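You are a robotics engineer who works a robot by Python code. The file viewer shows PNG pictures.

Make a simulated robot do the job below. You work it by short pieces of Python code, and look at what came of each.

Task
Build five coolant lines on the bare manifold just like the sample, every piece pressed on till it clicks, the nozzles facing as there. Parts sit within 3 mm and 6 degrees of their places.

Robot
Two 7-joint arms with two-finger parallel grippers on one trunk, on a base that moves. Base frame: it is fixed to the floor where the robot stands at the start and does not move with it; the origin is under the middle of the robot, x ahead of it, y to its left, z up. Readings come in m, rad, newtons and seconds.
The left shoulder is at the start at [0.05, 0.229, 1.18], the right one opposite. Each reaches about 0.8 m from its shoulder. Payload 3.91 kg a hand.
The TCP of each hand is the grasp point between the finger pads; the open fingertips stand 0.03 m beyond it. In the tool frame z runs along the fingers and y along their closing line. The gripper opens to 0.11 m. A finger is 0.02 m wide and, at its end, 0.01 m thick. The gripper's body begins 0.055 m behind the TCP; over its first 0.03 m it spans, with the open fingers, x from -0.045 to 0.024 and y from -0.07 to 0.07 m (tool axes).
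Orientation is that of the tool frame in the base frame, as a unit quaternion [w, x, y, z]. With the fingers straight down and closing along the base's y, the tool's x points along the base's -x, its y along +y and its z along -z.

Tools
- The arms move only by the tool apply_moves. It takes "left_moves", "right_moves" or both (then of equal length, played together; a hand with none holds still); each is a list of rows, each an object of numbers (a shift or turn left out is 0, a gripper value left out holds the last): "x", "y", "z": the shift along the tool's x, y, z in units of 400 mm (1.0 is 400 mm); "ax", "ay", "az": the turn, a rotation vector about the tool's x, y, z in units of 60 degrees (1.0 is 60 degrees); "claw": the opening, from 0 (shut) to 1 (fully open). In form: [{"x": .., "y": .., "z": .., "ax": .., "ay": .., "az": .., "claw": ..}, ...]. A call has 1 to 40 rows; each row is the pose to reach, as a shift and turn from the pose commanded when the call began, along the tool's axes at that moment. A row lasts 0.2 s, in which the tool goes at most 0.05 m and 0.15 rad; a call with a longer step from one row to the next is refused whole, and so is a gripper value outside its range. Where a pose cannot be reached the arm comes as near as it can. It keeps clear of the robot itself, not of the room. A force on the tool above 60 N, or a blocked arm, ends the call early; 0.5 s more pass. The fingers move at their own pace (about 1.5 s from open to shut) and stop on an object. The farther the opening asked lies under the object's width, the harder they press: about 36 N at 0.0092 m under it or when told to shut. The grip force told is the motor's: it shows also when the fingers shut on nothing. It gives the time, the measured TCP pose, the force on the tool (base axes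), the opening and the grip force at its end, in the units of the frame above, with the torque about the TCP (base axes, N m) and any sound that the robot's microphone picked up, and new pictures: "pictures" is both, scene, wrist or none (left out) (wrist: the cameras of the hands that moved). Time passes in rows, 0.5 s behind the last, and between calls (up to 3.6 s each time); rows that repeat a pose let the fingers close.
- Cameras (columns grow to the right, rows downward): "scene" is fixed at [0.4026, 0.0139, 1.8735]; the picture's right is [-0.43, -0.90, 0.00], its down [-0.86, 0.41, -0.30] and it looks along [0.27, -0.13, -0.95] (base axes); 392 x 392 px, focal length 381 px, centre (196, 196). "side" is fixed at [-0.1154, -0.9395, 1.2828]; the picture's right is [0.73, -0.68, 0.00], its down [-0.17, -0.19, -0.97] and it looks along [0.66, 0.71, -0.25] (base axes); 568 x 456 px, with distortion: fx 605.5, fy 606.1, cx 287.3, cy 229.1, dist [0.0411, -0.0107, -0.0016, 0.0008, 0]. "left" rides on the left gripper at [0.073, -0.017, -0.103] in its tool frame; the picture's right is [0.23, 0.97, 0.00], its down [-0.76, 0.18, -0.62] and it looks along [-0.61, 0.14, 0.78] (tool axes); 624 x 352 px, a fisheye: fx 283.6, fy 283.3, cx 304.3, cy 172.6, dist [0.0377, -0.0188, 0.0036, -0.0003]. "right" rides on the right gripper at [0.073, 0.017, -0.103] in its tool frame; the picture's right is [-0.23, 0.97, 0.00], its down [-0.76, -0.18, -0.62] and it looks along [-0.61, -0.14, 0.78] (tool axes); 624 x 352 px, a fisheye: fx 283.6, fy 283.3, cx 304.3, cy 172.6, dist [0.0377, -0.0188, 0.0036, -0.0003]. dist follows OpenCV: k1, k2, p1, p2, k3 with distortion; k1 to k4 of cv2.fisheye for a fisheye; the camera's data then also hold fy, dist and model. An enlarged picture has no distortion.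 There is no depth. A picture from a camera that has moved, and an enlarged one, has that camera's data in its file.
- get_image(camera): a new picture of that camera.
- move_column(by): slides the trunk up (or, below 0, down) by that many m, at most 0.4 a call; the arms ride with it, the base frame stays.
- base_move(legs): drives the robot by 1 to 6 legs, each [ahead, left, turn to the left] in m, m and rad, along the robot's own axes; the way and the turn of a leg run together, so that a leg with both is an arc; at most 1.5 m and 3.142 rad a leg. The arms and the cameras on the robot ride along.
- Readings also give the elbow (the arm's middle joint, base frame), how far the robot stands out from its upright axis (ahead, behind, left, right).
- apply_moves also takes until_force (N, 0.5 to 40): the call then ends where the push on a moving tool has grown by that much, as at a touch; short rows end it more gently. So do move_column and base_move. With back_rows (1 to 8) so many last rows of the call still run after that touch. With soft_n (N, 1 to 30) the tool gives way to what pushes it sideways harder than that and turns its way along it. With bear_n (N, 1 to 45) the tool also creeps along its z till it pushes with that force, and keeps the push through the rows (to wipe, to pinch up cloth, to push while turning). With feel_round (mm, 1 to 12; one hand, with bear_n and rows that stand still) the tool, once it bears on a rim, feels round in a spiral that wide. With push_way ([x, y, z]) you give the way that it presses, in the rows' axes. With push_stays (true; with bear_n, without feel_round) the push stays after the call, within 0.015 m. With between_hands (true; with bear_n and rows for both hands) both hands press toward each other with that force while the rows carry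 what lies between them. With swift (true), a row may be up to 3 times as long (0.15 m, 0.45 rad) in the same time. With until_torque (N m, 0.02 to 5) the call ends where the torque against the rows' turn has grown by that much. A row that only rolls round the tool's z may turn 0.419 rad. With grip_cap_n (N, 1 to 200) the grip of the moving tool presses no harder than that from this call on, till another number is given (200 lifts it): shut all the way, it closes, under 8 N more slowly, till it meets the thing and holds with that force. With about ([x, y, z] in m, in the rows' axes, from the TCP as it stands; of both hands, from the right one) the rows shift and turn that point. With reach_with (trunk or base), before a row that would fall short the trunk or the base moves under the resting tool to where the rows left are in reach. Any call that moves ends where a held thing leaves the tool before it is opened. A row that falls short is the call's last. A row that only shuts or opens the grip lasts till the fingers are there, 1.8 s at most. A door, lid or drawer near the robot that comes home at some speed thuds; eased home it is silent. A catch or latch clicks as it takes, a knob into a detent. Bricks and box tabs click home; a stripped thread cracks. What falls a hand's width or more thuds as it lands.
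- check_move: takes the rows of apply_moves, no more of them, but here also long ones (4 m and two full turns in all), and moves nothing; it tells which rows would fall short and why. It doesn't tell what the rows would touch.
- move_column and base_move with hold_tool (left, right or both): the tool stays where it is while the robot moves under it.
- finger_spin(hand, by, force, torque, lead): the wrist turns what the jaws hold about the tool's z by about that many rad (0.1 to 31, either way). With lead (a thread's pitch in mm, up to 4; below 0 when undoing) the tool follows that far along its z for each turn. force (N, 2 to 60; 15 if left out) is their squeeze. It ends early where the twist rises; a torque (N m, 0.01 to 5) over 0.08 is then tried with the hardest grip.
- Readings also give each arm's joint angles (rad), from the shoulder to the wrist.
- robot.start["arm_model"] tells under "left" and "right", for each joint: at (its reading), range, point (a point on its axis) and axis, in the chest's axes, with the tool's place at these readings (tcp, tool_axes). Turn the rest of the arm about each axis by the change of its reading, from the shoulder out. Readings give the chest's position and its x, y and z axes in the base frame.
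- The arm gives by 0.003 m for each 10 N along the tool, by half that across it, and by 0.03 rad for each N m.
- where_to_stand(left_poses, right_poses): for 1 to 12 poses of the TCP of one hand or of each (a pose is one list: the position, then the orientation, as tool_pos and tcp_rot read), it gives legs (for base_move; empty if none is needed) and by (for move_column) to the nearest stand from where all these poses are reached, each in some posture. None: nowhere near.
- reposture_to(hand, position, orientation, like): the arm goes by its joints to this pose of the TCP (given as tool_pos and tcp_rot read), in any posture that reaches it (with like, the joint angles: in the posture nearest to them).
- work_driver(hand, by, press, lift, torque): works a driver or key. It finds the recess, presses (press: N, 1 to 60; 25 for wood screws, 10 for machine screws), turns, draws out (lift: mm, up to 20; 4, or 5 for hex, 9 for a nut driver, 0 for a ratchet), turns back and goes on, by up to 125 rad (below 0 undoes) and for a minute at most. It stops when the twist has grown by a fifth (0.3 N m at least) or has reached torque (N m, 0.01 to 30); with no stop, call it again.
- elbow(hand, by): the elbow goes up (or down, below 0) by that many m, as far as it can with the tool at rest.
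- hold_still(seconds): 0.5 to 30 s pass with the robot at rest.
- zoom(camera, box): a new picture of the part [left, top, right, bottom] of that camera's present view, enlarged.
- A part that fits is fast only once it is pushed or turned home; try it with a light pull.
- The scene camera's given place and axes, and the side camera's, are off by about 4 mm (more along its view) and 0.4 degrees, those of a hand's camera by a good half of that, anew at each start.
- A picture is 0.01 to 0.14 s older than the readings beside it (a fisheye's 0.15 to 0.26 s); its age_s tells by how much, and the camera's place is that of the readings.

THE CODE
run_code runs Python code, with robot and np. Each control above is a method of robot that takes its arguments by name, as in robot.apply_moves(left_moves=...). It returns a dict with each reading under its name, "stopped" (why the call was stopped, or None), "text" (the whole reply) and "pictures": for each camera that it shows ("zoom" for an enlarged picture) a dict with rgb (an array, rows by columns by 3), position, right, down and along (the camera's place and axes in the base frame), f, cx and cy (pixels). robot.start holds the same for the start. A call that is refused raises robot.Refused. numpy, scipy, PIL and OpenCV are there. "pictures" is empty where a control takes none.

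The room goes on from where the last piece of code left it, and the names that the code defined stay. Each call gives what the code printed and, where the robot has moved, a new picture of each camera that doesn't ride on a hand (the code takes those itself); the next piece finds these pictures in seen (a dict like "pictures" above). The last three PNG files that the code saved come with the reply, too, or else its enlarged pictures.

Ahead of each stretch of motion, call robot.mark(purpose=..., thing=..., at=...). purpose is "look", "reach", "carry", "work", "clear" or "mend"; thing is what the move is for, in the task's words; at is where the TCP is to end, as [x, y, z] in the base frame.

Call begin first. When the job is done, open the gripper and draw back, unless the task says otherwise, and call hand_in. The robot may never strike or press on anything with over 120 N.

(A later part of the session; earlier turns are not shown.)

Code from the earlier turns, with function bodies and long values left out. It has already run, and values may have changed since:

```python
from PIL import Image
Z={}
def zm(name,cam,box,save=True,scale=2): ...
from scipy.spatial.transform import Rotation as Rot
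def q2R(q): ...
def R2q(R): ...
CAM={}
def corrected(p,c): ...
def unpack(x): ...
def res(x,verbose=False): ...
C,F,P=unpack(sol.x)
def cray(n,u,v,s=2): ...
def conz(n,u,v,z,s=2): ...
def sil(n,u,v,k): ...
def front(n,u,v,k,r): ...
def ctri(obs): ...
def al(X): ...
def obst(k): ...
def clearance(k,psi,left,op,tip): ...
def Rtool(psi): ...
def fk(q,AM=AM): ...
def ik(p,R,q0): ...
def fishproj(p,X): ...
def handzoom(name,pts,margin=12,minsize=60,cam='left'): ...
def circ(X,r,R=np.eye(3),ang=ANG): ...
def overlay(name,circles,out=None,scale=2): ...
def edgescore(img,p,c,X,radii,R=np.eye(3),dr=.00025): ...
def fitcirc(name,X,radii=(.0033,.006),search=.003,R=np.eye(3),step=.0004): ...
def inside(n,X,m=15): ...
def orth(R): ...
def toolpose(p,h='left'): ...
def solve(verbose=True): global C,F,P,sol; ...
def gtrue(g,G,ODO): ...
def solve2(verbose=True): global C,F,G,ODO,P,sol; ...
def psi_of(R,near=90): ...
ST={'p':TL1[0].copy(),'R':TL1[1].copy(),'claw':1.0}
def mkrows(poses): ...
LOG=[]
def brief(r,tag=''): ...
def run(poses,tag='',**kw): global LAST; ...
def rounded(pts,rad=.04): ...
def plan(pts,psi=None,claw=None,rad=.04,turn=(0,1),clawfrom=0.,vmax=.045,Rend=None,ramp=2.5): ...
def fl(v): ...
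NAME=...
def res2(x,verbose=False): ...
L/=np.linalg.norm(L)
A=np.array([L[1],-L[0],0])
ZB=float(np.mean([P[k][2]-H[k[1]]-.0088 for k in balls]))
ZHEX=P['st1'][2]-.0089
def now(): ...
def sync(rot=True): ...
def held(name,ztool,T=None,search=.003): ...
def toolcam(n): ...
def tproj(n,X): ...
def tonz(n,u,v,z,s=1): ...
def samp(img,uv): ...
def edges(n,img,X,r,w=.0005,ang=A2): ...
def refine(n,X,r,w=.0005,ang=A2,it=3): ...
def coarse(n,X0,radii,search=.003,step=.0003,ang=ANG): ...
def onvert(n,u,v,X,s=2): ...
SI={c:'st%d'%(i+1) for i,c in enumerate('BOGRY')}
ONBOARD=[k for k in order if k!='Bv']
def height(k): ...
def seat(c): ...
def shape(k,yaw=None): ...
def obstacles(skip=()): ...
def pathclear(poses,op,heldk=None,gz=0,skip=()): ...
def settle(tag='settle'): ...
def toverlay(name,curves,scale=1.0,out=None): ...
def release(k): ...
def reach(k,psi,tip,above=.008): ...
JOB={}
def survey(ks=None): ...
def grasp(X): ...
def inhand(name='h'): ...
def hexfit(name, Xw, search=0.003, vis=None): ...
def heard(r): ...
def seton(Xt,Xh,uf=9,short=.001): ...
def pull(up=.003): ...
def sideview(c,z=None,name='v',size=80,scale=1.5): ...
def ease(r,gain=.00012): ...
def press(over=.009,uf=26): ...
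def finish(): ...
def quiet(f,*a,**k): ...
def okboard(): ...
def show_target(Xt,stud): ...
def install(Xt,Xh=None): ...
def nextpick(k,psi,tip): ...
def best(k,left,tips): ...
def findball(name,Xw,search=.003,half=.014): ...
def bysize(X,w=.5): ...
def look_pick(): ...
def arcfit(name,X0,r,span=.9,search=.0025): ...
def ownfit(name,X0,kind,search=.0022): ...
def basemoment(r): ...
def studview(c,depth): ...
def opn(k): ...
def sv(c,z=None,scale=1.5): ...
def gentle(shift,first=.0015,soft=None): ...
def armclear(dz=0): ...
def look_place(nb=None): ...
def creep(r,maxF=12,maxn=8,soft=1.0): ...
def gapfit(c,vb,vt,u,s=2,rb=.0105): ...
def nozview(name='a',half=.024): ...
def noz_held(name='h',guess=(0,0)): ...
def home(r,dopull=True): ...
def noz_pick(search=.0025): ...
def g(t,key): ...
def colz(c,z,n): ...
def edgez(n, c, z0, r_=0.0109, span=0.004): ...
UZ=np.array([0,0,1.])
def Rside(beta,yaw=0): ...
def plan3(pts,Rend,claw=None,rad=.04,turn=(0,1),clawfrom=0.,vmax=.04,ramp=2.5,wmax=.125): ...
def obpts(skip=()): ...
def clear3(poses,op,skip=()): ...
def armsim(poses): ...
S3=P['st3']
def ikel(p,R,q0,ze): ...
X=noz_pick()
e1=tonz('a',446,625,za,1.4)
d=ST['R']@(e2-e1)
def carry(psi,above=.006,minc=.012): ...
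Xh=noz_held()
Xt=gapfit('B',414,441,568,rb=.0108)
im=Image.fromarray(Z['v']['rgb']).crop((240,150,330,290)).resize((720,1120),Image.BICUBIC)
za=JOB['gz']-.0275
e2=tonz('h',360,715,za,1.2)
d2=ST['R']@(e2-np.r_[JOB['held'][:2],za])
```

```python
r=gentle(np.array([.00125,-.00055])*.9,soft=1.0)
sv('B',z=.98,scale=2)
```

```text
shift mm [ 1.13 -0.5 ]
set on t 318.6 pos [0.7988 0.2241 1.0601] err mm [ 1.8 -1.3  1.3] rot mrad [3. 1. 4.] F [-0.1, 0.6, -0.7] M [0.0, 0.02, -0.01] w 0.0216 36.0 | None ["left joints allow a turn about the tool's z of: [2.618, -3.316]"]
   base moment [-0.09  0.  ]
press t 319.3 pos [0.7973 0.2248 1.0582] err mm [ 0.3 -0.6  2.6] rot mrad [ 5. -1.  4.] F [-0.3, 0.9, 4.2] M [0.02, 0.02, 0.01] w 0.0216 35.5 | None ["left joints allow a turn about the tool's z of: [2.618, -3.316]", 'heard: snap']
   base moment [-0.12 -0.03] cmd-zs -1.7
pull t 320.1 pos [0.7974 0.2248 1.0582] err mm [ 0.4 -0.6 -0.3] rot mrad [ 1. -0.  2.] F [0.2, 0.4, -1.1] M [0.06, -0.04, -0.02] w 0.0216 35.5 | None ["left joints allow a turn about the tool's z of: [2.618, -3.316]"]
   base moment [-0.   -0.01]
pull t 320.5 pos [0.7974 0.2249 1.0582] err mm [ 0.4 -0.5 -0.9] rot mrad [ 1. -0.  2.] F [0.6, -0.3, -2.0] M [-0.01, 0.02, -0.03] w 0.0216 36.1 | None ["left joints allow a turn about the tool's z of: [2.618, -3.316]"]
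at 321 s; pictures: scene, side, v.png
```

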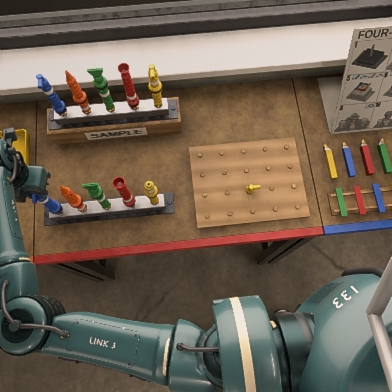

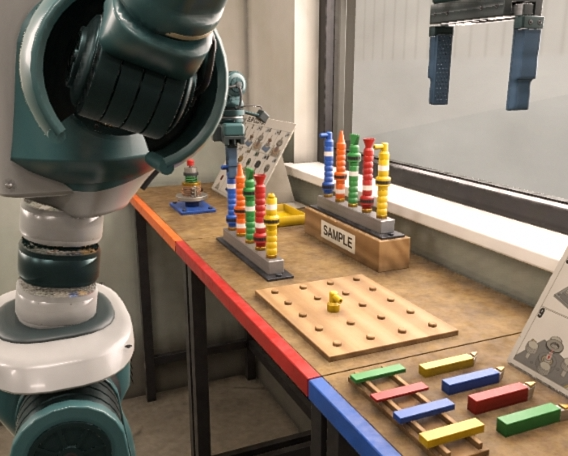

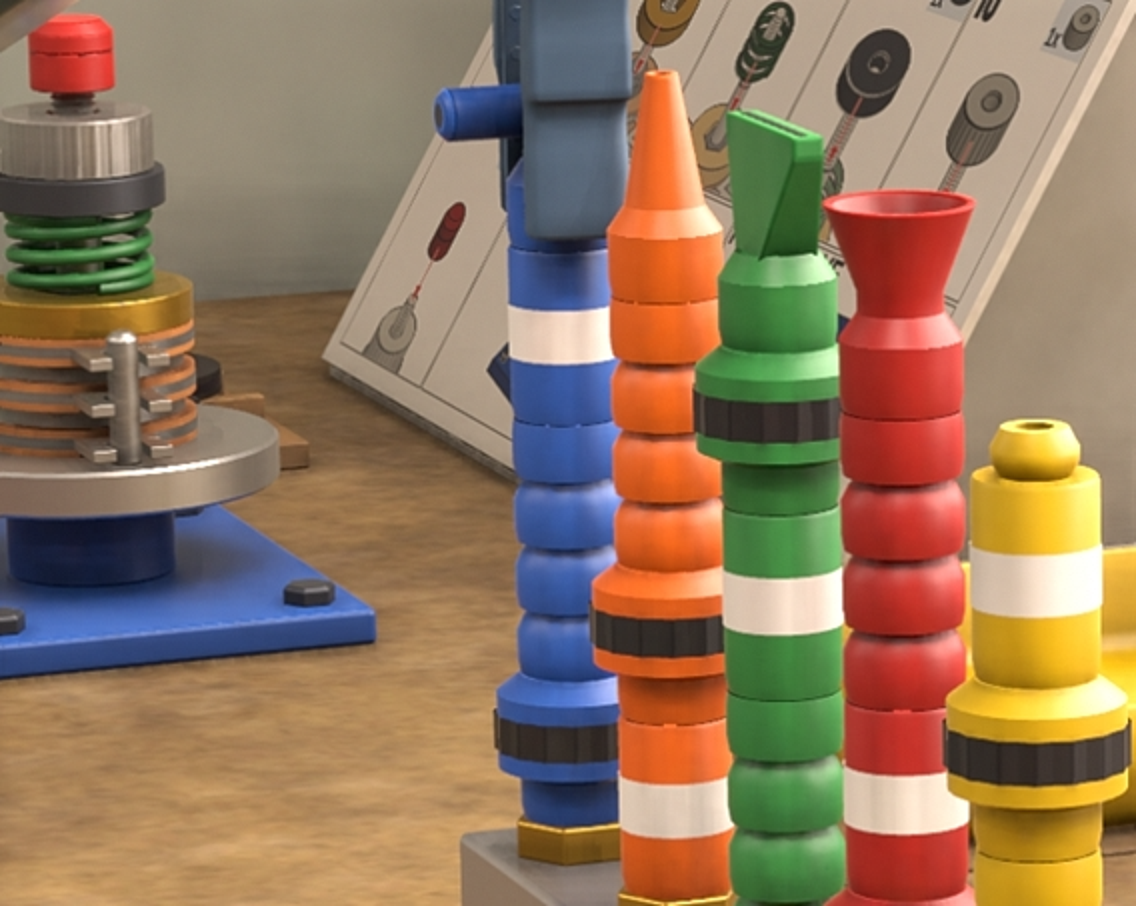

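```python
finish()
print(okboard())
reach('Yn',260,.0035)
armclear(); armclear(-.04)
X=noz_pick(); print(X*1000)
Image.fromarray(robot.get_image(camera='left')['pictures']['left']['rgb']).resize((1248,704),Image.BICUBIC).save('l.png')
```

```text
release t 321.8 pos [0.7961 0.2277 1.1028] err mm [-0.9  2.3  3.1] rot mrad [ 0. -2. -3.] F [-0.1, -0.2, 0.0] M [-0.03, -0.03, 0.01] w 0.0333 0.0 | None ["left joints allow a turn about the tool's z of: [2.618, -3.316]"]
changed or hidden: {}
{}
reach Yn 17 rows; clearance (0.0111, 'Yn', 'row', 16, 'item', 0) every row is in reach
hover t 325.7 pos [ 0.6335 -0.2667  0.9443] err mm [ 0.4 -1.   1.2] rot mrad [3. 2. 1.] F [0.1, 0.8, -0.4] M [-0.01, 0.02, 0.04] w 0.0309 0.1 | None ["left joints allow a turn about the tool's z of: [5.585, -0.698]"]
settle read-cmd [ 0.3 -1.1  1.4] cam-cmd [ 1.2 -3.1  1.3] rot [2.6 1.4 1.9] F [0.2, 0.1, 1.4] q [1.047, 0.483, -1.349, 1.705, -2.032, 1.599, 2.56] elbow [0.598, 0.0286, 1.136]
arm clearance [0.211, 0.155, 0.11, 0.078, 0.074] elbow [0.597 0.03  1.137]
arm clearance [0.214, 0.159, 0.112, 0.078, 0.065] elbow [0.589 0.028 1.122]
expected [ 1.02 -1.2  61.73]
arc [ 1.62 -1.37 61.73] vs expected [ 0.2  -0.07] q 0.89
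[ 1.619  -1.3707 61.7309]
at 326 s; pictures: scene, side, a.png, l.png
```

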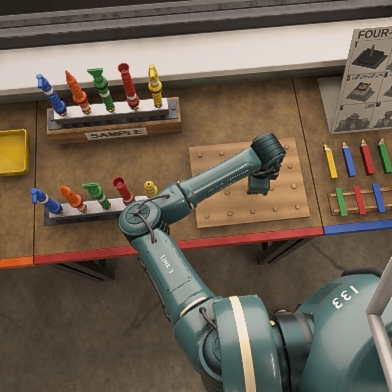

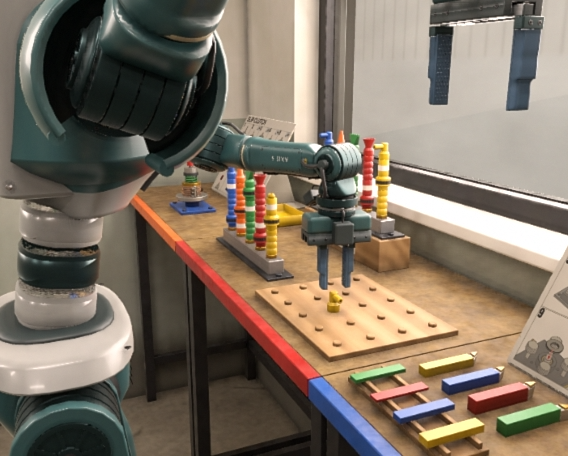

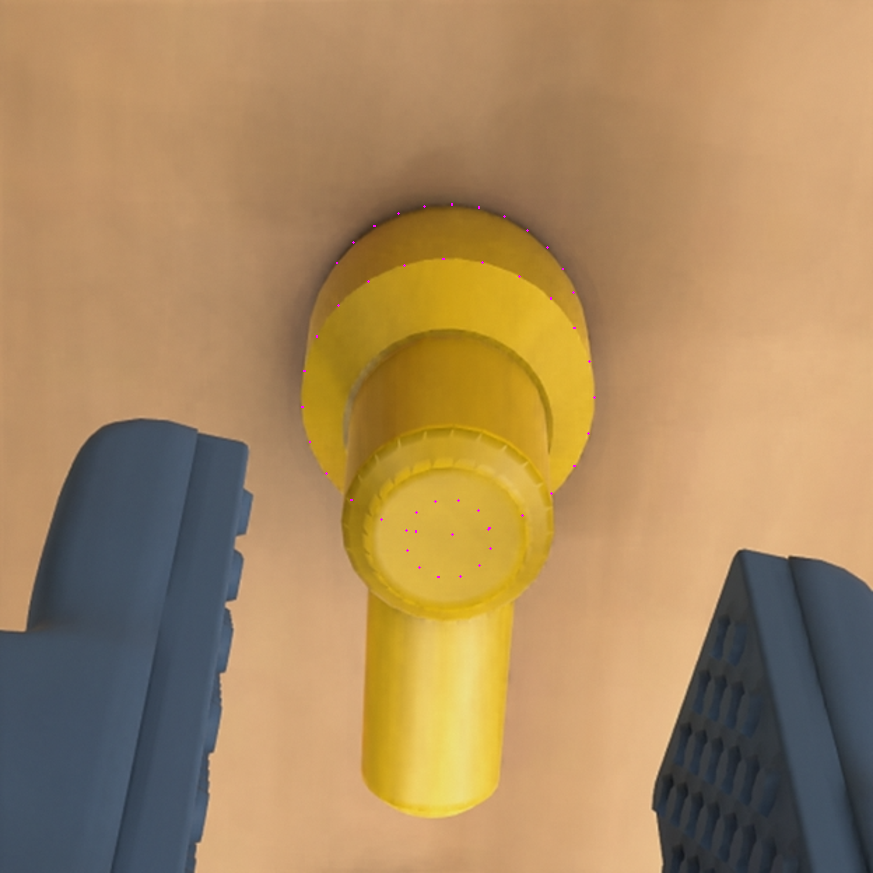

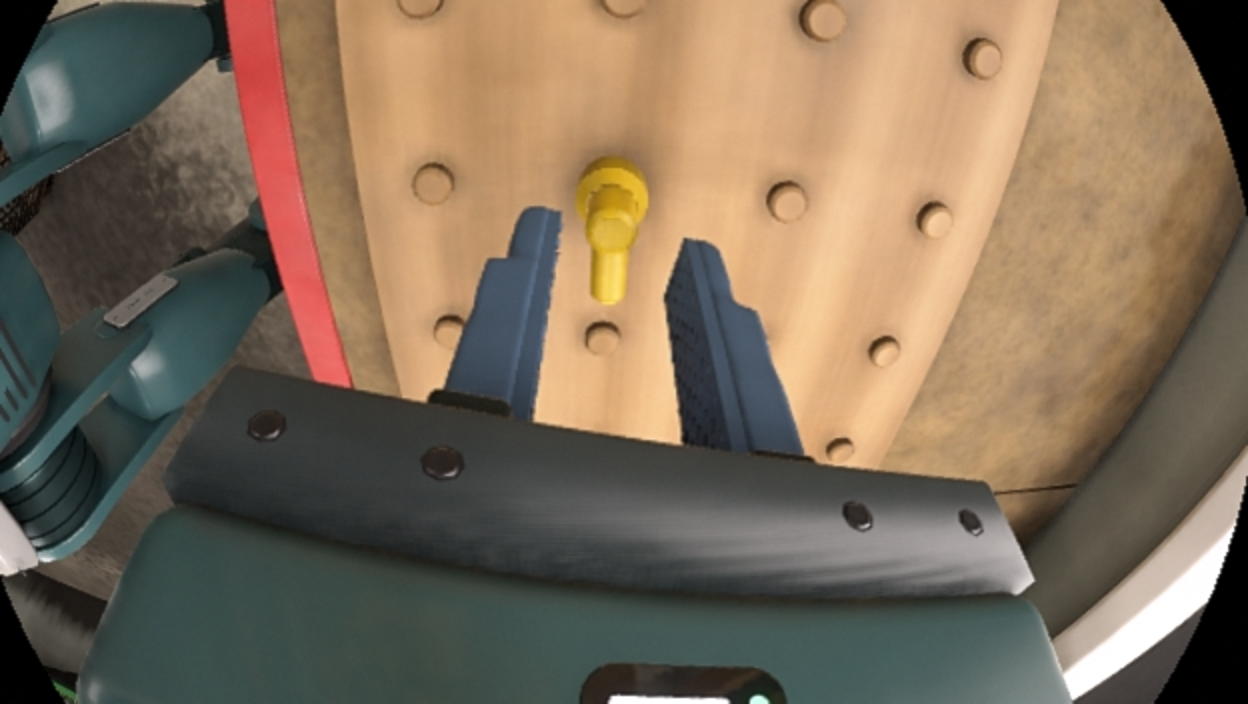

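```python
za=X[2]+.013-.0275
e2=tonz('a',431,775,za,1.4); d2=ST['R']@(e2-np.r_[X[:2],za]); print('arm from a',np.degrees(np.arctan2(d2@L,d2@A)))
r=grasp(X)
carry(170,above=.008)
Xh=noz_held(); print(Xh*1000)
Xt=look_place(); print(Xt*1000)
sv('Y',z=1.03,scale=2)
```

```text
arm from a -89.92900646108365
descent clearance (0.0041, 'Yn', 'row', 3, 'item', 1)
grasp t 327.9 pos [ 0.6339 -0.2637  0.904 ] err mm [0.8 2.  1.1] rot mrad [-3.  1.  1.] F [-0.2, -0.8, 0.9] M [0.0, -0.02, 0.01] w 0.0215 35.8 | None ["left joints allow a turn about the tool's z of: [5.585, -1.047]"]
gz 0.0341 cam-cmd [ 0.7 -0.1  1.2]
carry Yn 20 rows; clearance (0.0261, 'Yb', 'row', 17, 'item', 6) every row is in reach
carry t 332.4 pos [ 0.7122 -0.0132  1.0758] err mm [0.3 1.8 0.8] rot mrad [-2. -1.  2.] F [0.1, 0.8, 0.4] M [0.02, 0.01, 0.01] w 0.0214 36.2 | None ["left joints allow a turn about the tool's z of: [3.316, -2.443]"]
settle read-cmd [0.2 1.6 0.8] cam-cmd [-0.9  0.6 -0. ] rot [-1.8  1.2  3.2] F [0.6, -0.1, 0.2] q [1.211, 1.22, -1.171, 1.88, -1.667, 1.665, 0.457] elbow [0.529, 0.2211, 1.2366]
arc [-2.14 -0.05 21.09] vs expected [ 0.16 -0.05] q 0.87
[-2.1381 -0.0499 21.0863]
coarse [-0.25  1.85 51.29] 16.0
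arc [-0.15  1.94 51.29] vs expected [0.1  0.09] q 0.86
[-0.1458  1.9401 51.2883]
at 333 s; pictures: scene, side, h.png, t.png, v.png
```

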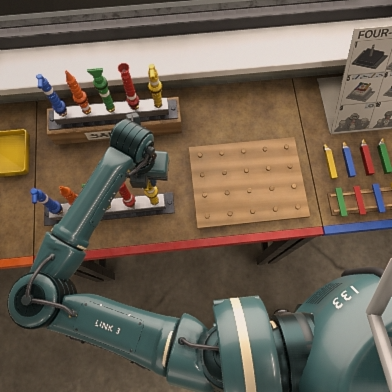

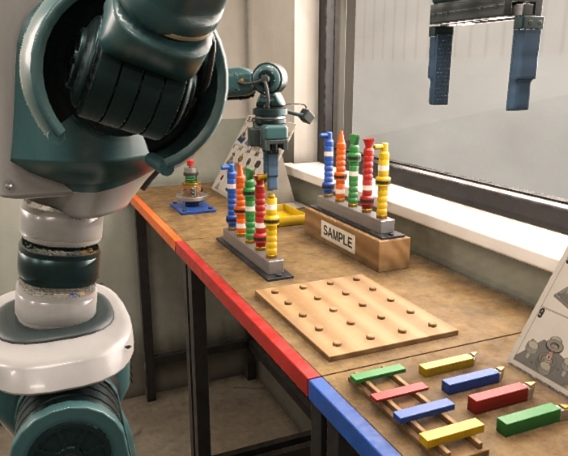

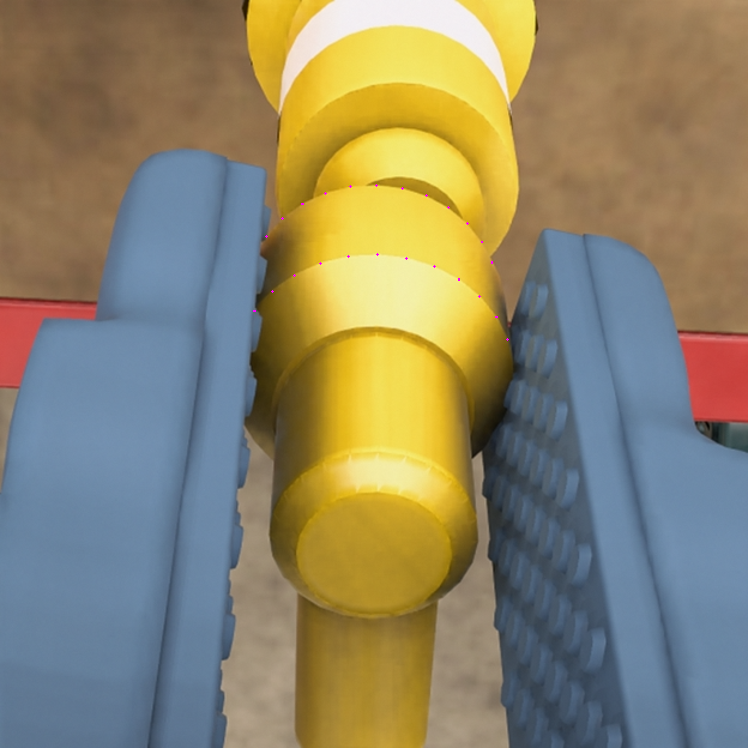

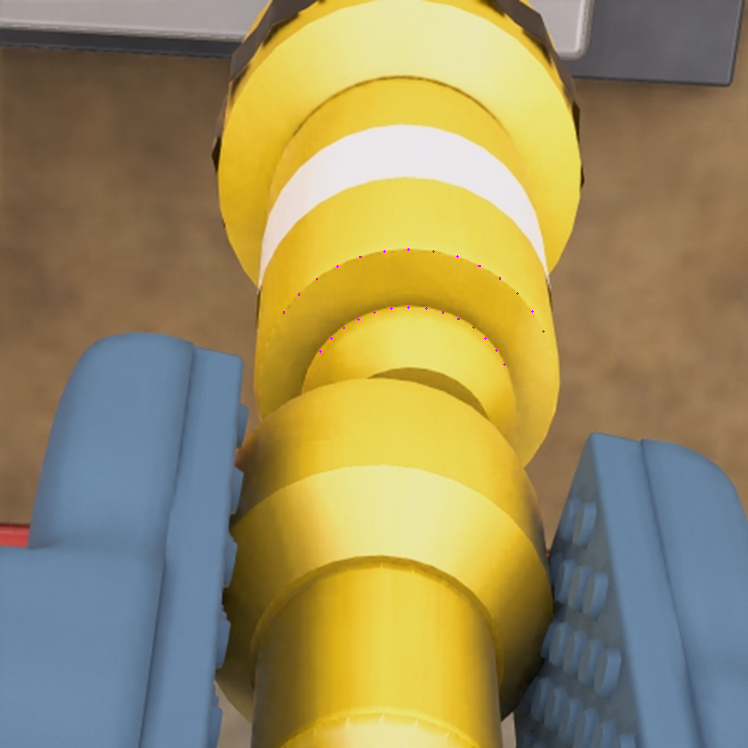

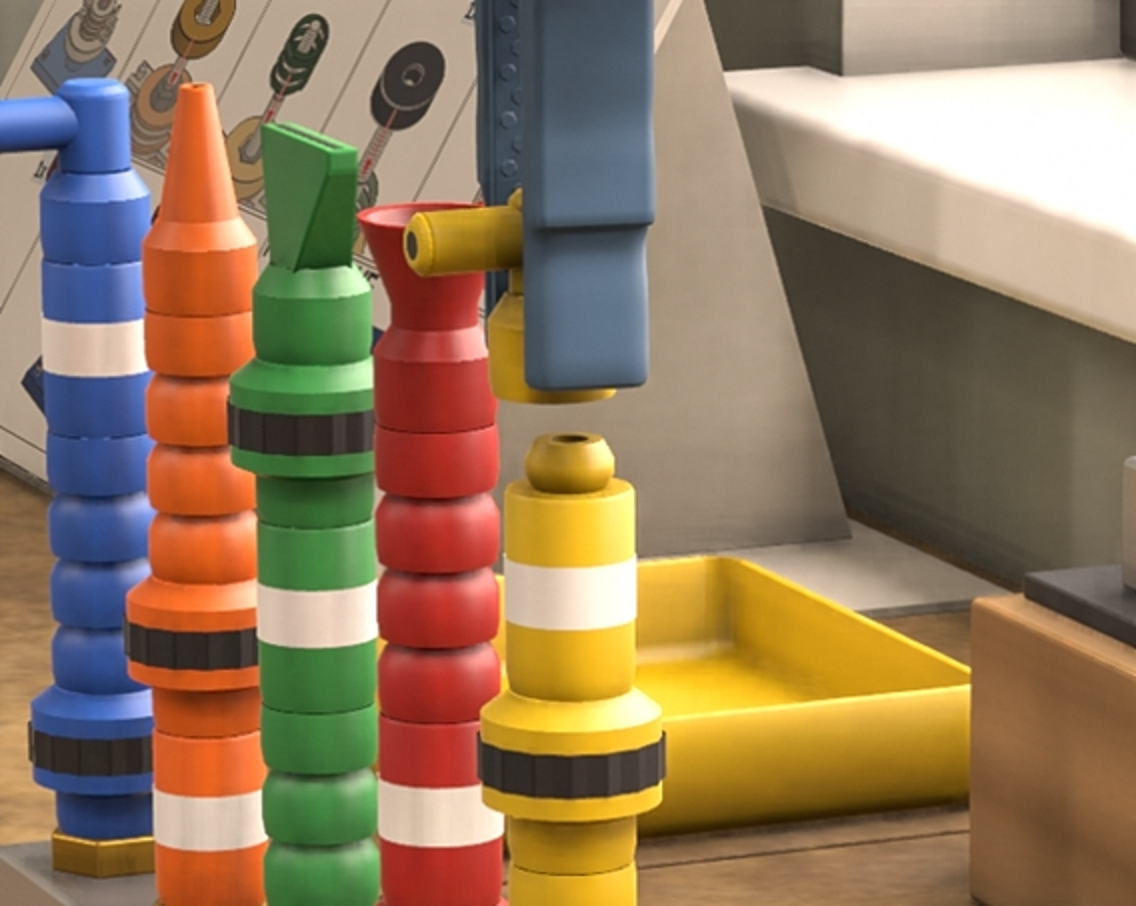

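```python
Xt=gapfit('Y',405,438,562,rb=.0108); sh=(Xt-JOB['held'])[:2]; print(sh*1000)
assert np.abs(sh-[.0021,.002]).max()<.0007
r=gentle(sh*.9,soft=1.0)
sv('Y',z=.98,scale=2)
```

```text
held bottom z 1.0415 ball top z 1.0335 (model 1.0328) gap 7.97; model gap 8.40
coarse [-0.05  1.75 50.85] 16.0
arc [ 0.03  1.89 50.85] vs expected [0.07 0.14] q 0.87
shift [2.1637 1.9402]
[2.1637 1.9402]
shift mm [1.95 1.75]
set on t 334.6 pos [ 0.7138 -0.0174  1.0606] err mm [ 1.3 -0.7  1. ] rot mrad [-2. -2.  0.] F [0.9, -0.5, 0.3] M [-0.01, 0.03, 0.0] w 0.0214 36.0 | None ["left joints allow a turn about the tool's z of: [3.316, -2.443]"]
   base moment [0.07 0.17]
press t 335.3 pos [ 0.7137 -0.0167  1.0586] err mm [ 1.2 -0.   2.2] rot mrad [-4. -1.  0.] F [1.2, 0.4, 4.1] M [0.01, 0.07, 0.0] w 0.0214 35.9 | None ["left joints allow a turn about the tool's z of: [3.316, -2.443]", 'heard: snap']
   base moment [-0.05  0.26] cmd-zs -1.7
pull t 336.0 pos [ 0.7137 -0.0167  1.0586] err mm [ 1.2 -0.  -0.6] rot mrad [ 1.  1. -2.] F [-0.2, 0.4, 0.6] M [0.07, 0.04, -0.07] w 0.0214 36.1 | None ["left joints allow a turn about the tool's z of: [3.316, -2.443]"]
   base moment [0.01 0.01]
pull t 336.4 pos [ 0.7137 -0.0166  1.0586] err mm [ 1.2  0.1 -1.2] rot mrad [ 4.  3. -2.] F [1.5, 0.3, -2.0] M [0.07, 0.03, -0.05] w 0.0214 35.4 | None ["left joints allow a turn about the tool's z of: [3.316, -2.443]"]
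at 336 s; pictures: scene, side, t.png, v.png
```

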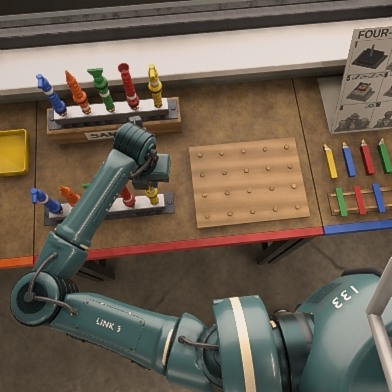

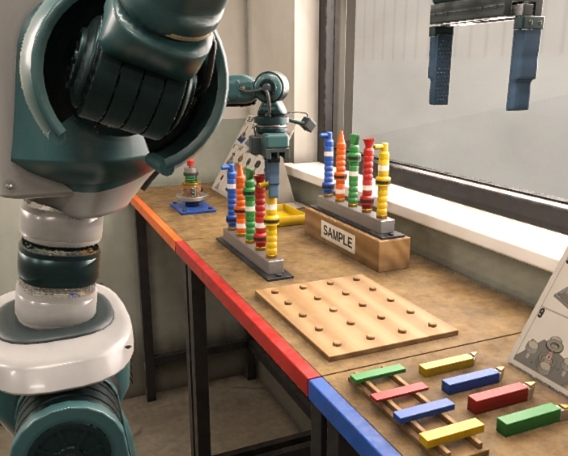

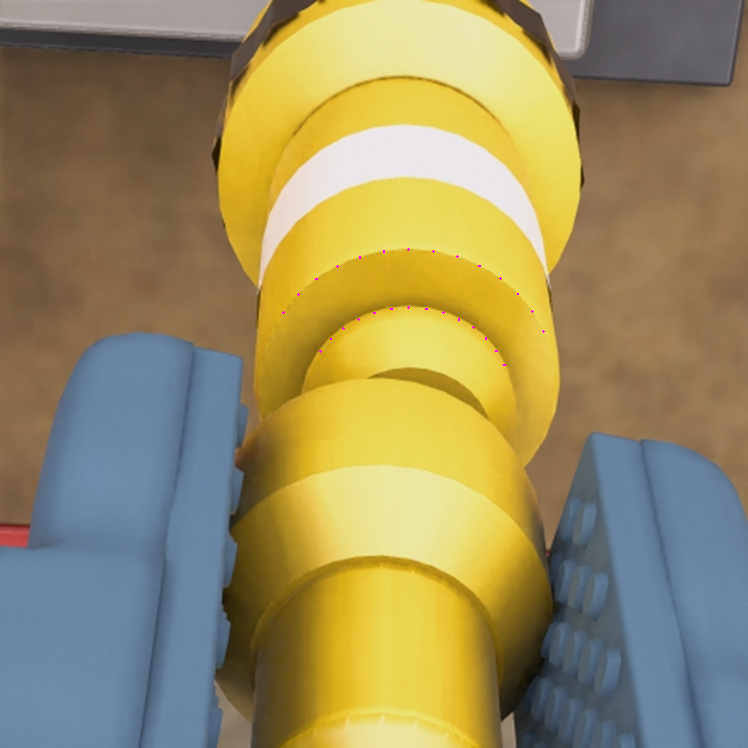

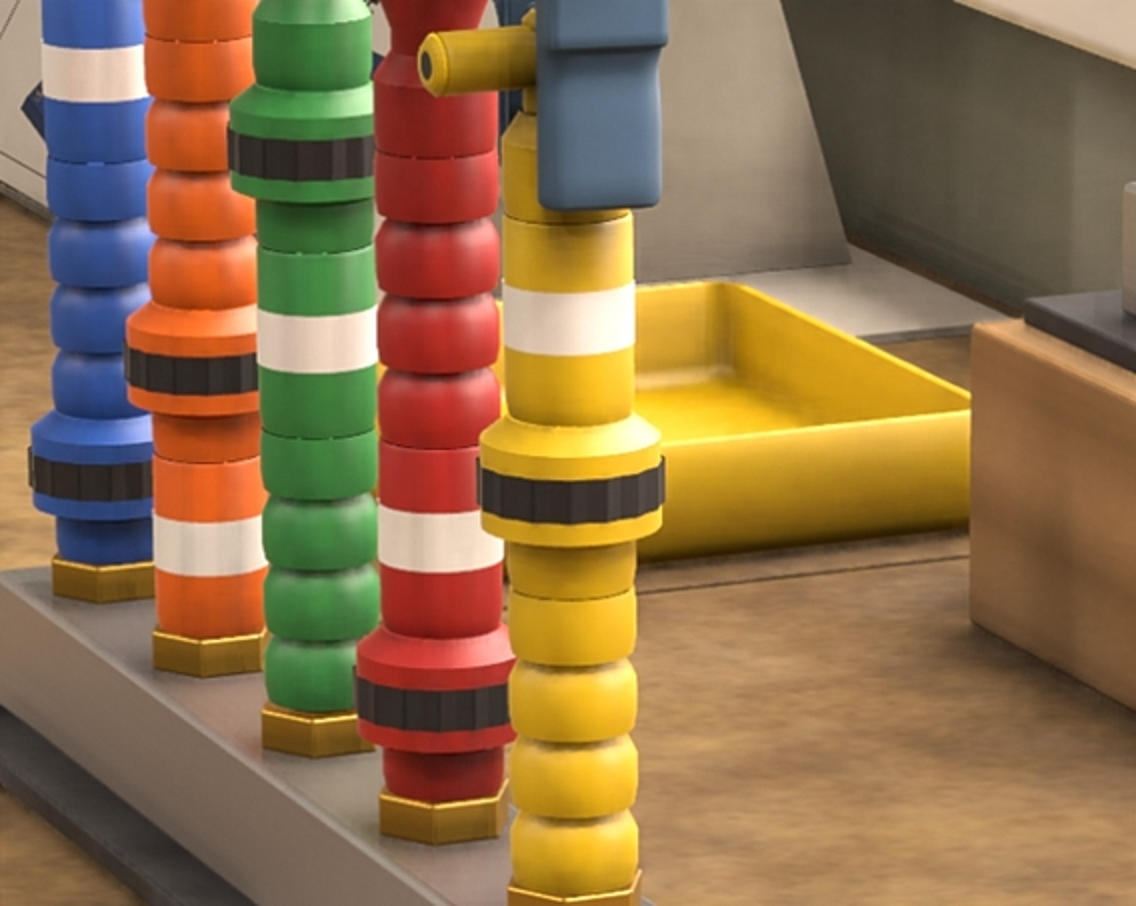

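```python
finish(); r=settle(); LAST=r
print(r['text'])
for beta in (25,35):
    Rg=Rside(beta); G=np.r_[S3[:2],ZHEX+.040]-Rg[:,2]*.012
    ps=[list(map(float,np.r_[p,R2q(Rg)])) for p in (G,G+UZ*.03,G-A*.06)]
    print(beta,robot.where_to_stand(left_poses=ps)['text'])
```

```text
release t 337.7 pos [ 0.712  -0.0148  1.1004] err mm [-0.5  1.9  0.7] rot mrad [ 1.  1. -2.] F [0.0, -0.1, 0.4] M [0.01, 0.0, 0.02] w 0.0333 0.0 | None ["left joints allow a turn about the tool's z of: [3.316, -2.443]"]
settle read-cmd [-0.4  1.8  0.6] cam-cmd [-1.7  2.2 -0.5] rot [1.  2.1 0. ] F [0.8, -0.1, 0.7] q [1.25, 1.211, -1.138, 1.881, -1.637, 1.733, 0.466] elbow [0.5312, 0.2187, 1.2452]
clock: 338.2
left_tool_pos: [0.7121, -0.0149, 1.1003]
left_tcp_rot: [0.0, 0.967, -0.255, -0.001]
left_wrist_force: [0.8, -0.1, 0.7]
left_mean force: [-0.26, 0.04, 0.02]
left_moment: [0.02, 0.02, 0.01]
left_grip_width: 0.0333
left_grip_force: 0.1
left_joint angles: [1.25, 1.211, -1.138, 1.881, -1.637, 1.733, 0.466]
left_elbow: [0.5312, 0.2187, 1.2452]
right_tool_pos: [0.4751, -0.5997, 1.2724]
right_tcp_rot: [0.001, 0.17, 0.985, 0.0]
right_wrist_force: [0.0, -0.3, -0.5]
right_mean force: [-0.01, -0.26, 0.07]
right_moment: [0.01, 0.02, -0.02]
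right_grip_width: 0.1098
right_grip_force: 0.0
right_joint angles: [-0.344, 2.351, 0.586, 1.868, -0.845, 1.463, -2.519]
right_elbow: [0.1839, -0.6679, 1.4826]
trunk travel left (down, up): [-0.496, 0.007]
robot x, y, heading: [0.1964, -0.207, -0.34]
stands out: [0.523, 0.295, 0.58, 0.516]
chest position: [0.1964, -0.206, 1.2746]
chest axes: [[0.9425, -0.3341, 0.0], [0.3341, 0.9425, 0.0], [0.0, 0.0, 1.0]]
25 legs: []
by: 0.0
35 legs: []
by: 0.0
at 338 s; pictures: scene, side
```

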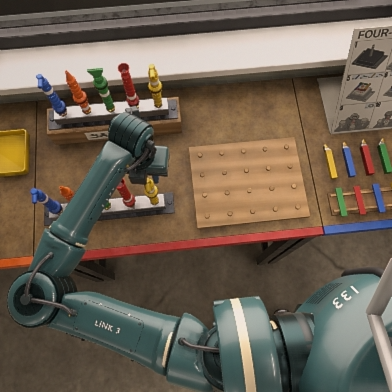

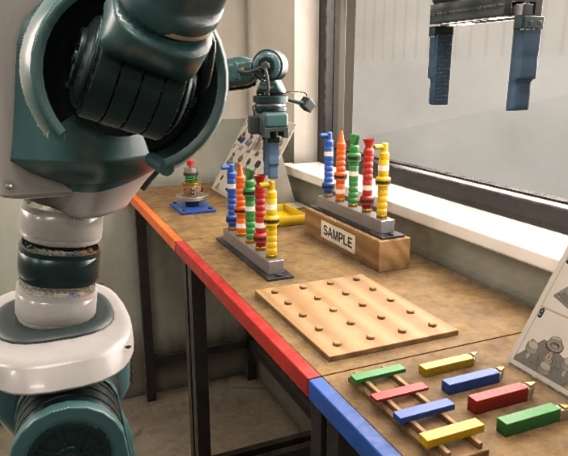

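```python
def jac(q):
    p0,R0,_=fk(q); J=[]
    for i in range(7):
        dq=np.zeros(7); dq[i]=1e-4; p,R,_=fk(q+dq); J.append(np.r_[(p-p0)/1e-4,Rot.from_matrix(R@R0.T).as_rotvec()/1e-4*.25])
    return np.array(J).T
for beta in (25,35):
  for d,h in [(0,.1),(0,.2),(.1,0),(.15,0),(.2,0),(.25,0),(.3,0),(.1,.1),(.15,.1),(.2,.1),(.15,.15),(.2,.15),(.25,.1)]:
    off=A*d+UZ*h; Rg=Rside(beta); G=np.r_[S3[:2],ZHEX+.040]-Rg[:,2]*.012+off; pre=G-A*.045
    pts=[pre-A*.03+UZ*.02,pre]
    poses=plan3(pts,Rg,rad=[.035],turn=(0,.88))+[(G,Rg,None),(G+UZ*.03,Rg,None)]
    t=robot.check_move(left_moves=mkrows(poses))['text']; o=armsim(poses); q=o[-2][0]
    print(beta,d,h,len(poses),t[:90],'|',q.round(2),'err',round(max(x[1] for x in o),1),'smin',np.linalg.svd(jac(q))[1][-1].round(3),'elbow',(o[-2][2]-[d,0,h]).round(2))
```

```text
25 0 0.1 15 every row is in reach | [ 2.01  1.99 -2.38  2.07 -2.71  0.25  0.85] err 0.0 smin 0.05 elbow [0.21 0.39 1.11]
25 0 0.2 15 every row is in reach | [ 1.58  1.98 -1.74  2.18 -2.22  0.36  0.61] err 0.0 smin 0.039 elbow [0.2  0.39 1.07]
25 0.1 0 15 left hand would fall short: row 9, 10, 11, 12, 13, 14, 15 (row 9: joint 5 at its end (1 is | [-0.09  1.1  -0.26  1.59 -2.84  0.19  0.82] err 67.9 smin 0.065 elbow [0.21 0.37 1.13]
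25 0.15 0 15 every row is in reach | [ 0.25  1.07 -0.55  1.42 -2.71  0.17  0.73] err 0.1 smin 0.047 elbow [0.21 0.37 1.13]
25 0.2 0 15 every row is in reach | [ 0.61  1.03 -0.92  1.21 -2.7   0.12  0.81] err 0.0 smin 0.038 elbow [0.21 0.36 1.14]
25 0.25 0 15 every row is in reach | [ 0.93  0.91 -1.31  0.94 -2.62  0.01  0.89] err 0.0 smin 0.032 elbow [0.22 0.33 1.16]
25 0.3 0 15 every row is in reach | [ 1.18  0.65 -1.88  0.48 -2.44 -0.22  1.13] err 0.0 smin 0.025 elbow [0.24 0.27 1.17]
25 0.1 0.1 15 left hand would fall short: row 13, 14 (row 13: joint 3, 5 at its end (1 is at the shoulde | [ 2.13  1.58 -2.55  1.82 -2.84  0.23  1.27] err 19.2 smin 0.02 elbow [0.22 0.41 1.16]
25 0.15 0.1 15 left hand would fall short: row 11, 12, 13, 14 (row 11: joint 5 at its end (1 is at the sh | [ 0.3   1.27 -0.5   1.64 -2.48  0.34  0.66] err 0.1 smin 0.042 elbow [0.2  0.39 1.08]
25 0.2 0.1 15 every row is in reach | [ 0.99  1.24 -1.28  1.44 -2.55  0.24  0.9 ] err 0.0 smin 0.032 elbow [0.21 0.39 1.11]
25 0.15 0.15 15 every row is in reach | [ 1.2   1.45 -1.47  1.7  -2.54  0.3   0.98] err 0.0 smin 0.031 elbow [0.21 0.41 1.11]
25 0.2 0.15 15 every row is in reach | [ 1.07  1.29 -1.24  1.5  -2.3   0.34  0.66] err 0.0 smin 0.035 elbow [0.2  0.39 1.08]
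25 0.25 0.1 15 every row is in reach | [ 1.04  1.07 -1.24  1.2  -2.17  0.24  0.46] err 0.0 smin 0.027 elbow [0.2  0.36 1.1 ]
35 0 0.1 14 every row is in reach | [ 1.54  1.85 -1.95  2.07 -2.46  0.33  0.81] err 0.0 smin 0.036 elbow [0.24 0.4  1.17]
35 0 0.2 14 every row is in reach | [ 1.36  1.93 -1.47  2.15 -1.93  0.53  0.45] err 0.0 smin 0.05 elbow [0.22 0.4  1.1 ]
35 0.1 0 14 left hand would fall short: row 10, 11, 12, 13, 14 (row 10: joint 5 at its end (1 is at th | [ 0.15  1.26 -0.56  1.61 -2.54  0.31  0.73] err 24.2 smin 0.041 elbow [0.24 0.39 1.17]
35 0.15 0 14 every row is in reach | [ 0.75  1.23 -1.2   1.43 -2.53  0.24  0.85] err 0.0 smin 0.032 elbow [0.24 0.39 1.19]
35 0.2 0 14 every row is in reach | [ 0.94  1.09 -1.35  1.21 -2.21  0.22  0.54] err 0.0 smin 0.026 elbow [0.24 0.37 1.18]
35 0.25 0 14 every row is in reach | [ 0.95  0.89 -1.19  0.92 -1.79  0.29 -0.02] err 0.0 smin 0.025 elbow [0.23 0.33 1.16]
35 0.3 0 14 every row is in reach | [ 1.03  0.59 -0.91  0.42 -1.5   0.41 -0.67] err 0.0 smin 0.021 elbow [0.24 0.26 1.15]
35 0.1 0.1 14 every row is in reach | [ 1.16  1.53 -1.52  1.79 -2.36  0.36  0.82] err 0.0 smin 0.035 elbow [0.23 0.41 1.16]
35 0.15 0.1 14 every row is in reach | [ 1.04  1.37 -1.31  1.61 -2.19  0.41  0.61] err 0.0 smin 0.041 elbow [0.22 0.4  1.14]
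35 0.2 0.1 14 every row is in reach | [ 1.03  1.21 -1.21  1.4  -2.06  0.46  0.4 ] err 0.0 smin 0.045 elbow [0.22 0.38 1.11]
35 0.15 0.15 14 every row is in reach | [ 1.1   1.41 -1.25  1.66 -2.06  0.53  0.49] err 0.0 smin 0.051 elbow [0.22 0.4  1.1 ]
35 0.2 0.15 14 every row is in reach | [ 1.1   1.24 -1.16  1.45 -1.99  0.58  0.34] err 0.0 smin 0.056 elbow [0.21 0.39 1.08]
35 0.25 0.1 14 every row is in reach | [ 1.07  1.03 -1.14  1.15 -1.94  0.5   0.17] err 0.0 smin 0.046 elbow [0.21 0.36 1.1 ]
at 338 s; pictures: scene, side
```

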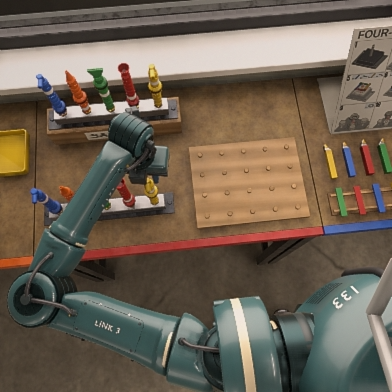

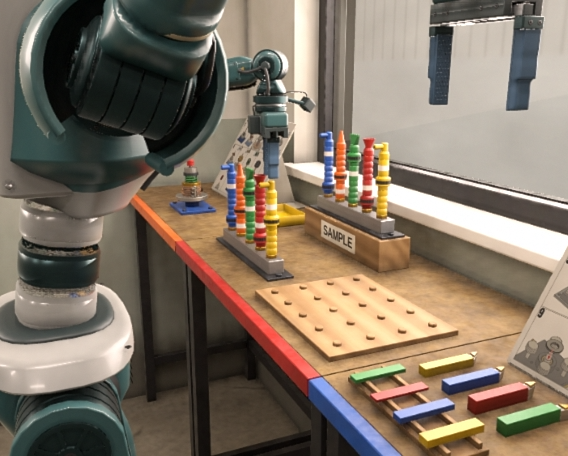

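```python
for beta in (35,38,42):
  for d,h in [(.14,0),(.17,0),(.2,0),(.17,.06)]:
    off=A*d+UZ*h; Rg=Rside(beta); G=np.r_[S3[:2],ZHEX+.039]-Rg[:,2]*.014; pre=G-A*.04
    poses=plan3([pre-A*.03+UZ*.02+off,pre+off],Rg,rad=[.035],turn=(0,.88))+[(G+off,Rg,None),(G+UZ*.03+off,Rg,None),(G+off,Rg,None),(G-A*.04+off,Rg,None)]
    t=robot.check_move(left_moves=mkrows(poses))['text']; o=armsim(poses); q=o[-2][0]
    print(beta,d,h,len(poses),t[:90],'|',q.round(2),'err',round(max(x[1] for x in o),1),'smin',np.linalg.svd(jac(q))[1][-1].round(3),'elbow',(o[-2][2]-[d,0,h]).round(2))
  p_=ST['p'].copy(); ST['p']=p_-off; print(clear3([(p-off,R,c) for p,R,c in poses[:-3]],.036)); ST['p']=p_
```

```text
35 0.14 0 16 every row is in reach | [ 0.61  1.24 -1.05  1.48 -2.53  0.26  0.81] err 0.0 smin 0.034 elbow [0.24 0.39 1.19]
35 0.17 0 16 every row is in reach | [ 0.87  1.18 -1.31  1.36 -2.45  0.23  0.79] err 0.0 smin 0.031 elbow [0.24 0.38 1.19]
35 0.2 0 16 every row is in reach | [ 0.92  1.09 -1.32  1.22 -2.21  0.23  0.54] err 0.0 smin 0.027 elbow [0.23 0.37 1.18]
35 0.17 0.06 16 every row is in reach | [ 0.95  1.27 -1.28  1.48 -2.25  0.35  0.62] err 0.0 smin 0.036 elbow [0.23 0.39 1.16]
{'f+': (0.0065, 'Gh', 12), 'f-': (0.0065, 'Gh', 12), 'body': (0.0262, 'Gv', 12), 'back': (0.0387, 'Rn', 12), 'cam': (0.0224, 'Gn', 12)}
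38 0.14 0 15 every row is in reach | [ 0.87  1.27 -1.36  1.47 -2.45  0.27  0.84] err 0.0 smin 0.032 elbow [0.25 0.39 1.21]
38 0.17 0 15 every row is in reach | [ 0.89  1.18 -1.31  1.35 -2.25  0.29  0.6 ] err 0.0 smin 0.031 elbow [0.24 0.38 1.19]
38 0.2 0 15 every row is in reach | [ 0.92  1.08 -1.28  1.21 -2.07  0.31  0.38] err 0.0 smin 0.03 elbow [0.24 0.37 1.18]
38 0.17 0.06 15 every row is in reach | [ 0.96  1.26 -1.26  1.47 -2.13  0.42  0.5 ] err 0.0 smin 0.041 elbow [0.23 0.39 1.16]
{'f+': (0.0065, 'Gh', 11), 'f-': (0.0065, 'Gh', 11), 'body': (0.023, 'Gv', 11), 'back': (0.0333, 'Rn', 11), 'cam': (0.0173, 'Gn', 11)}
42 0.14 0 15 every row is in reach | [ 0.9   1.26 -1.34  1.46 -2.21  0.35  0.6 ] err 0.0 smin 0.036 elbow [0.26 0.39 1.21]
42 0.17 0 15 every row is in reach | [ 0.91  1.17 -1.29  1.33 -2.08  0.38  0.43] err 0.0 smin 0.037 elbow [0.25 0.38 1.19]
42 0.2 0 15 every row is in reach | [ 0.93  1.06 -1.24  1.19 -1.97  0.41  0.26] err 0.0 smin 0.038 elbow [0.24 0.36 1.18]
42 0.17 0.06 15 every row is in reach | [ 0.98  1.24 -1.24  1.45 -2.02  0.51  0.39] err 0.0 smin 0.049 elbow [0.24 0.39 1.15]
{'f+': (0.0065, 'Gh', 11), 'f-': (0.0065, 'Gh', 11), 'body': (0.0189, 'Gv', 11), 'back': (0.0262, 'Rn', 11), 'cam': (0.0109, 'Gn', 11)}
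at 338 s; pictures: scene, side
```

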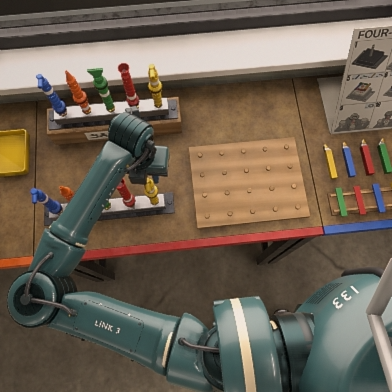

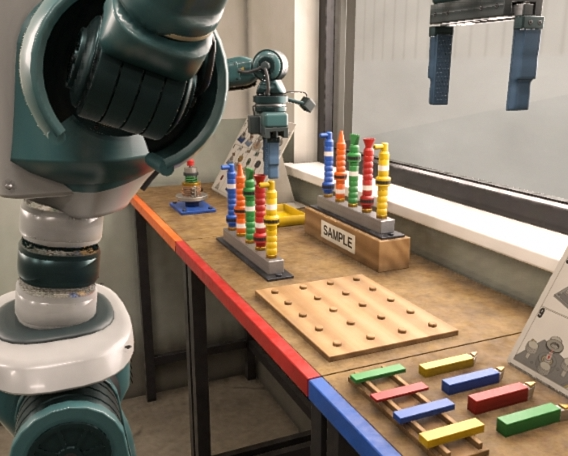

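```python
zm('hc','side',[236,70,326,185],scale=2); CAM['hc']='side'
o_,Rc_=corrected(Z['hc'],C['side']); 
from PIL import ImageDraw
im=Image.open('hc.png').convert('RGB'); dr=ImageDraw.Draw(im); p=Z['hc']
def sp(Xt_): 
    q=(ST['p']+ST['R']@np.array(Xt_)-o_)@Rc_; return (2*(q[0]/q[2]*p['f']+p['cx']),2*(q[1]/q[2]*p['f']+p['cy']))
for lo,hi in [((.05,-.04,-.15),(.105,.01,-.083)),((-.045,-.07,-.085),(.024,.07,-.055))]:
    cs=[(x,y,z) for x in(lo[0],hi[0]) for y in(lo[1],hi[1]) for z in(lo[2],hi[2])]
    for a in cs:
        for b in cs:
            if sum(u!=v for u,v in zip(a,b))==1: dr.line([sp(a),sp(b)],fill=(255,0,255))
im.save('hc.png')
```

```text
hc 3.96 times; it has an f, cx and cy of its own (453, 568, 3) 2399.2 308.9 627.3
at 338 s; pictures: hc.png
```

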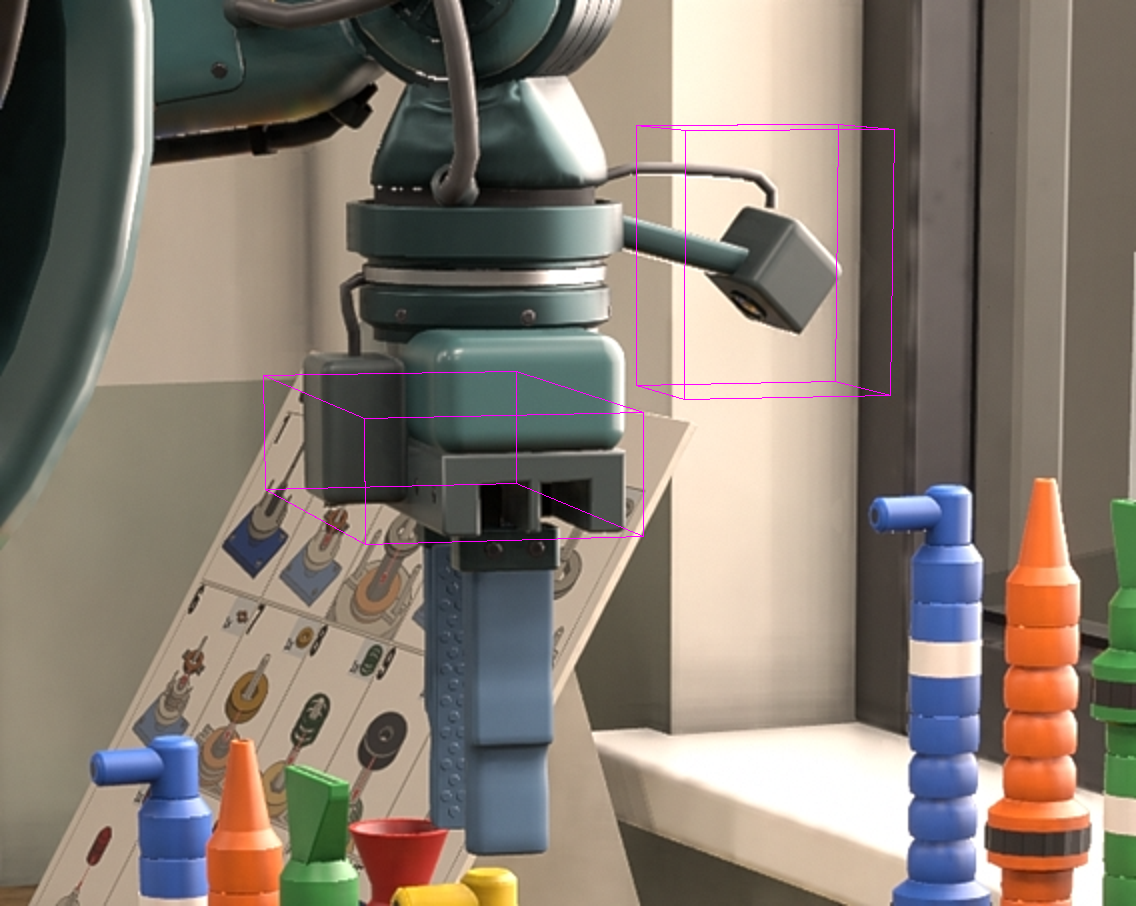

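```python
BETA=40; Rg=Rside(BETA); G=np.r_[S3[:2],ZHEX+.039]-Rg[:,2]*.014
robot.mark(purpose='mend',thing='green hose piece',at=fl(G))
r=robot.base_move(legs=[[-.16,0,0]]); LAST=r; LOG.append(('base',r['text'])); print(r['text'])
T=now(); ST['p']=(np.array(r['left_tool_pos'])+T[0])/2; ST['R']=q2R(r['left_tcp_rot']); ST['psi']=psi_of(ST['R'],170); print(al(ST['p']),ST['psi'])
pre=G-A*.04
poses=plan3([pre-A*.03+UZ*.02,pre],Rg,claw=.036/.11,rad=[.035],turn=(0,.88),clawfrom=.3)
print(len(poses),clear3(poses+[(G,Rg,None)],.036)); print(robot.check_move(left_moves=mkrows(poses+[(G,Rg,None),(G+UZ*.03,Rg,None)]))['text'])
```

```text
clock: 339.5
left_tool_pos: [0.5555, 0.0396, 1.1019]
left_tcp_rot: [-0.001, 0.967, -0.255, 0.001]
left_wrist_force: [-0.2, 0.2, 0.8]
left_moment: [0.0, -0.01, -0.01]
left_grip_width: 0.0333
left_grip_force: 0.0
left_joint angles: [1.25, 1.211, -1.136, 1.883, -1.637, 1.731, 0.466]
left_elbow: [0.3761, 0.2753, 1.2448]
right_tool_pos: [0.3187, -0.5457, 1.2745]
right_tcp_rot: [0.002, 0.17, 0.985, 0.0]
right_wrist_force: [-0.1, -0.2, 0.4]
right_moment: [0.03, -0.04, -0.01]
right_grip_width: 0.1098
right_grip_force: 0.0
right_joint angles: [-0.342, 2.351, 0.586, 1.868, -0.846, 1.463, -2.519]
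right_elbow: [0.0315, -0.6132, 1.4806]
trunk travel left (down, up): [-0.495, 0.008]
robot x, y, heading: [0.0428, -0.1517, -0.337]
stands out: [0.521, 0.295, 0.58, 0.516]
chest position: [0.0415, -0.1517, 1.2757]
chest axes: [[0.9425, -0.3341, 0.0026], [0.3341, 0.9425, 0.0], [-0.0025, 0.0009, 1.0]]
[0.5103 0.2223 1.1012] 169.98702919558707
11 {'f+': (0.0065, 'Gh', 11), 'f-': (0.0065, 'Gh', 11), 'body': (0.0209, 'Gv', 11), 'back': (0.0297, 'Rn', 11), 'cam': (0.014, 'Gn', 11)}
every row is in reach
at 340 s; pictures: scene, side
```

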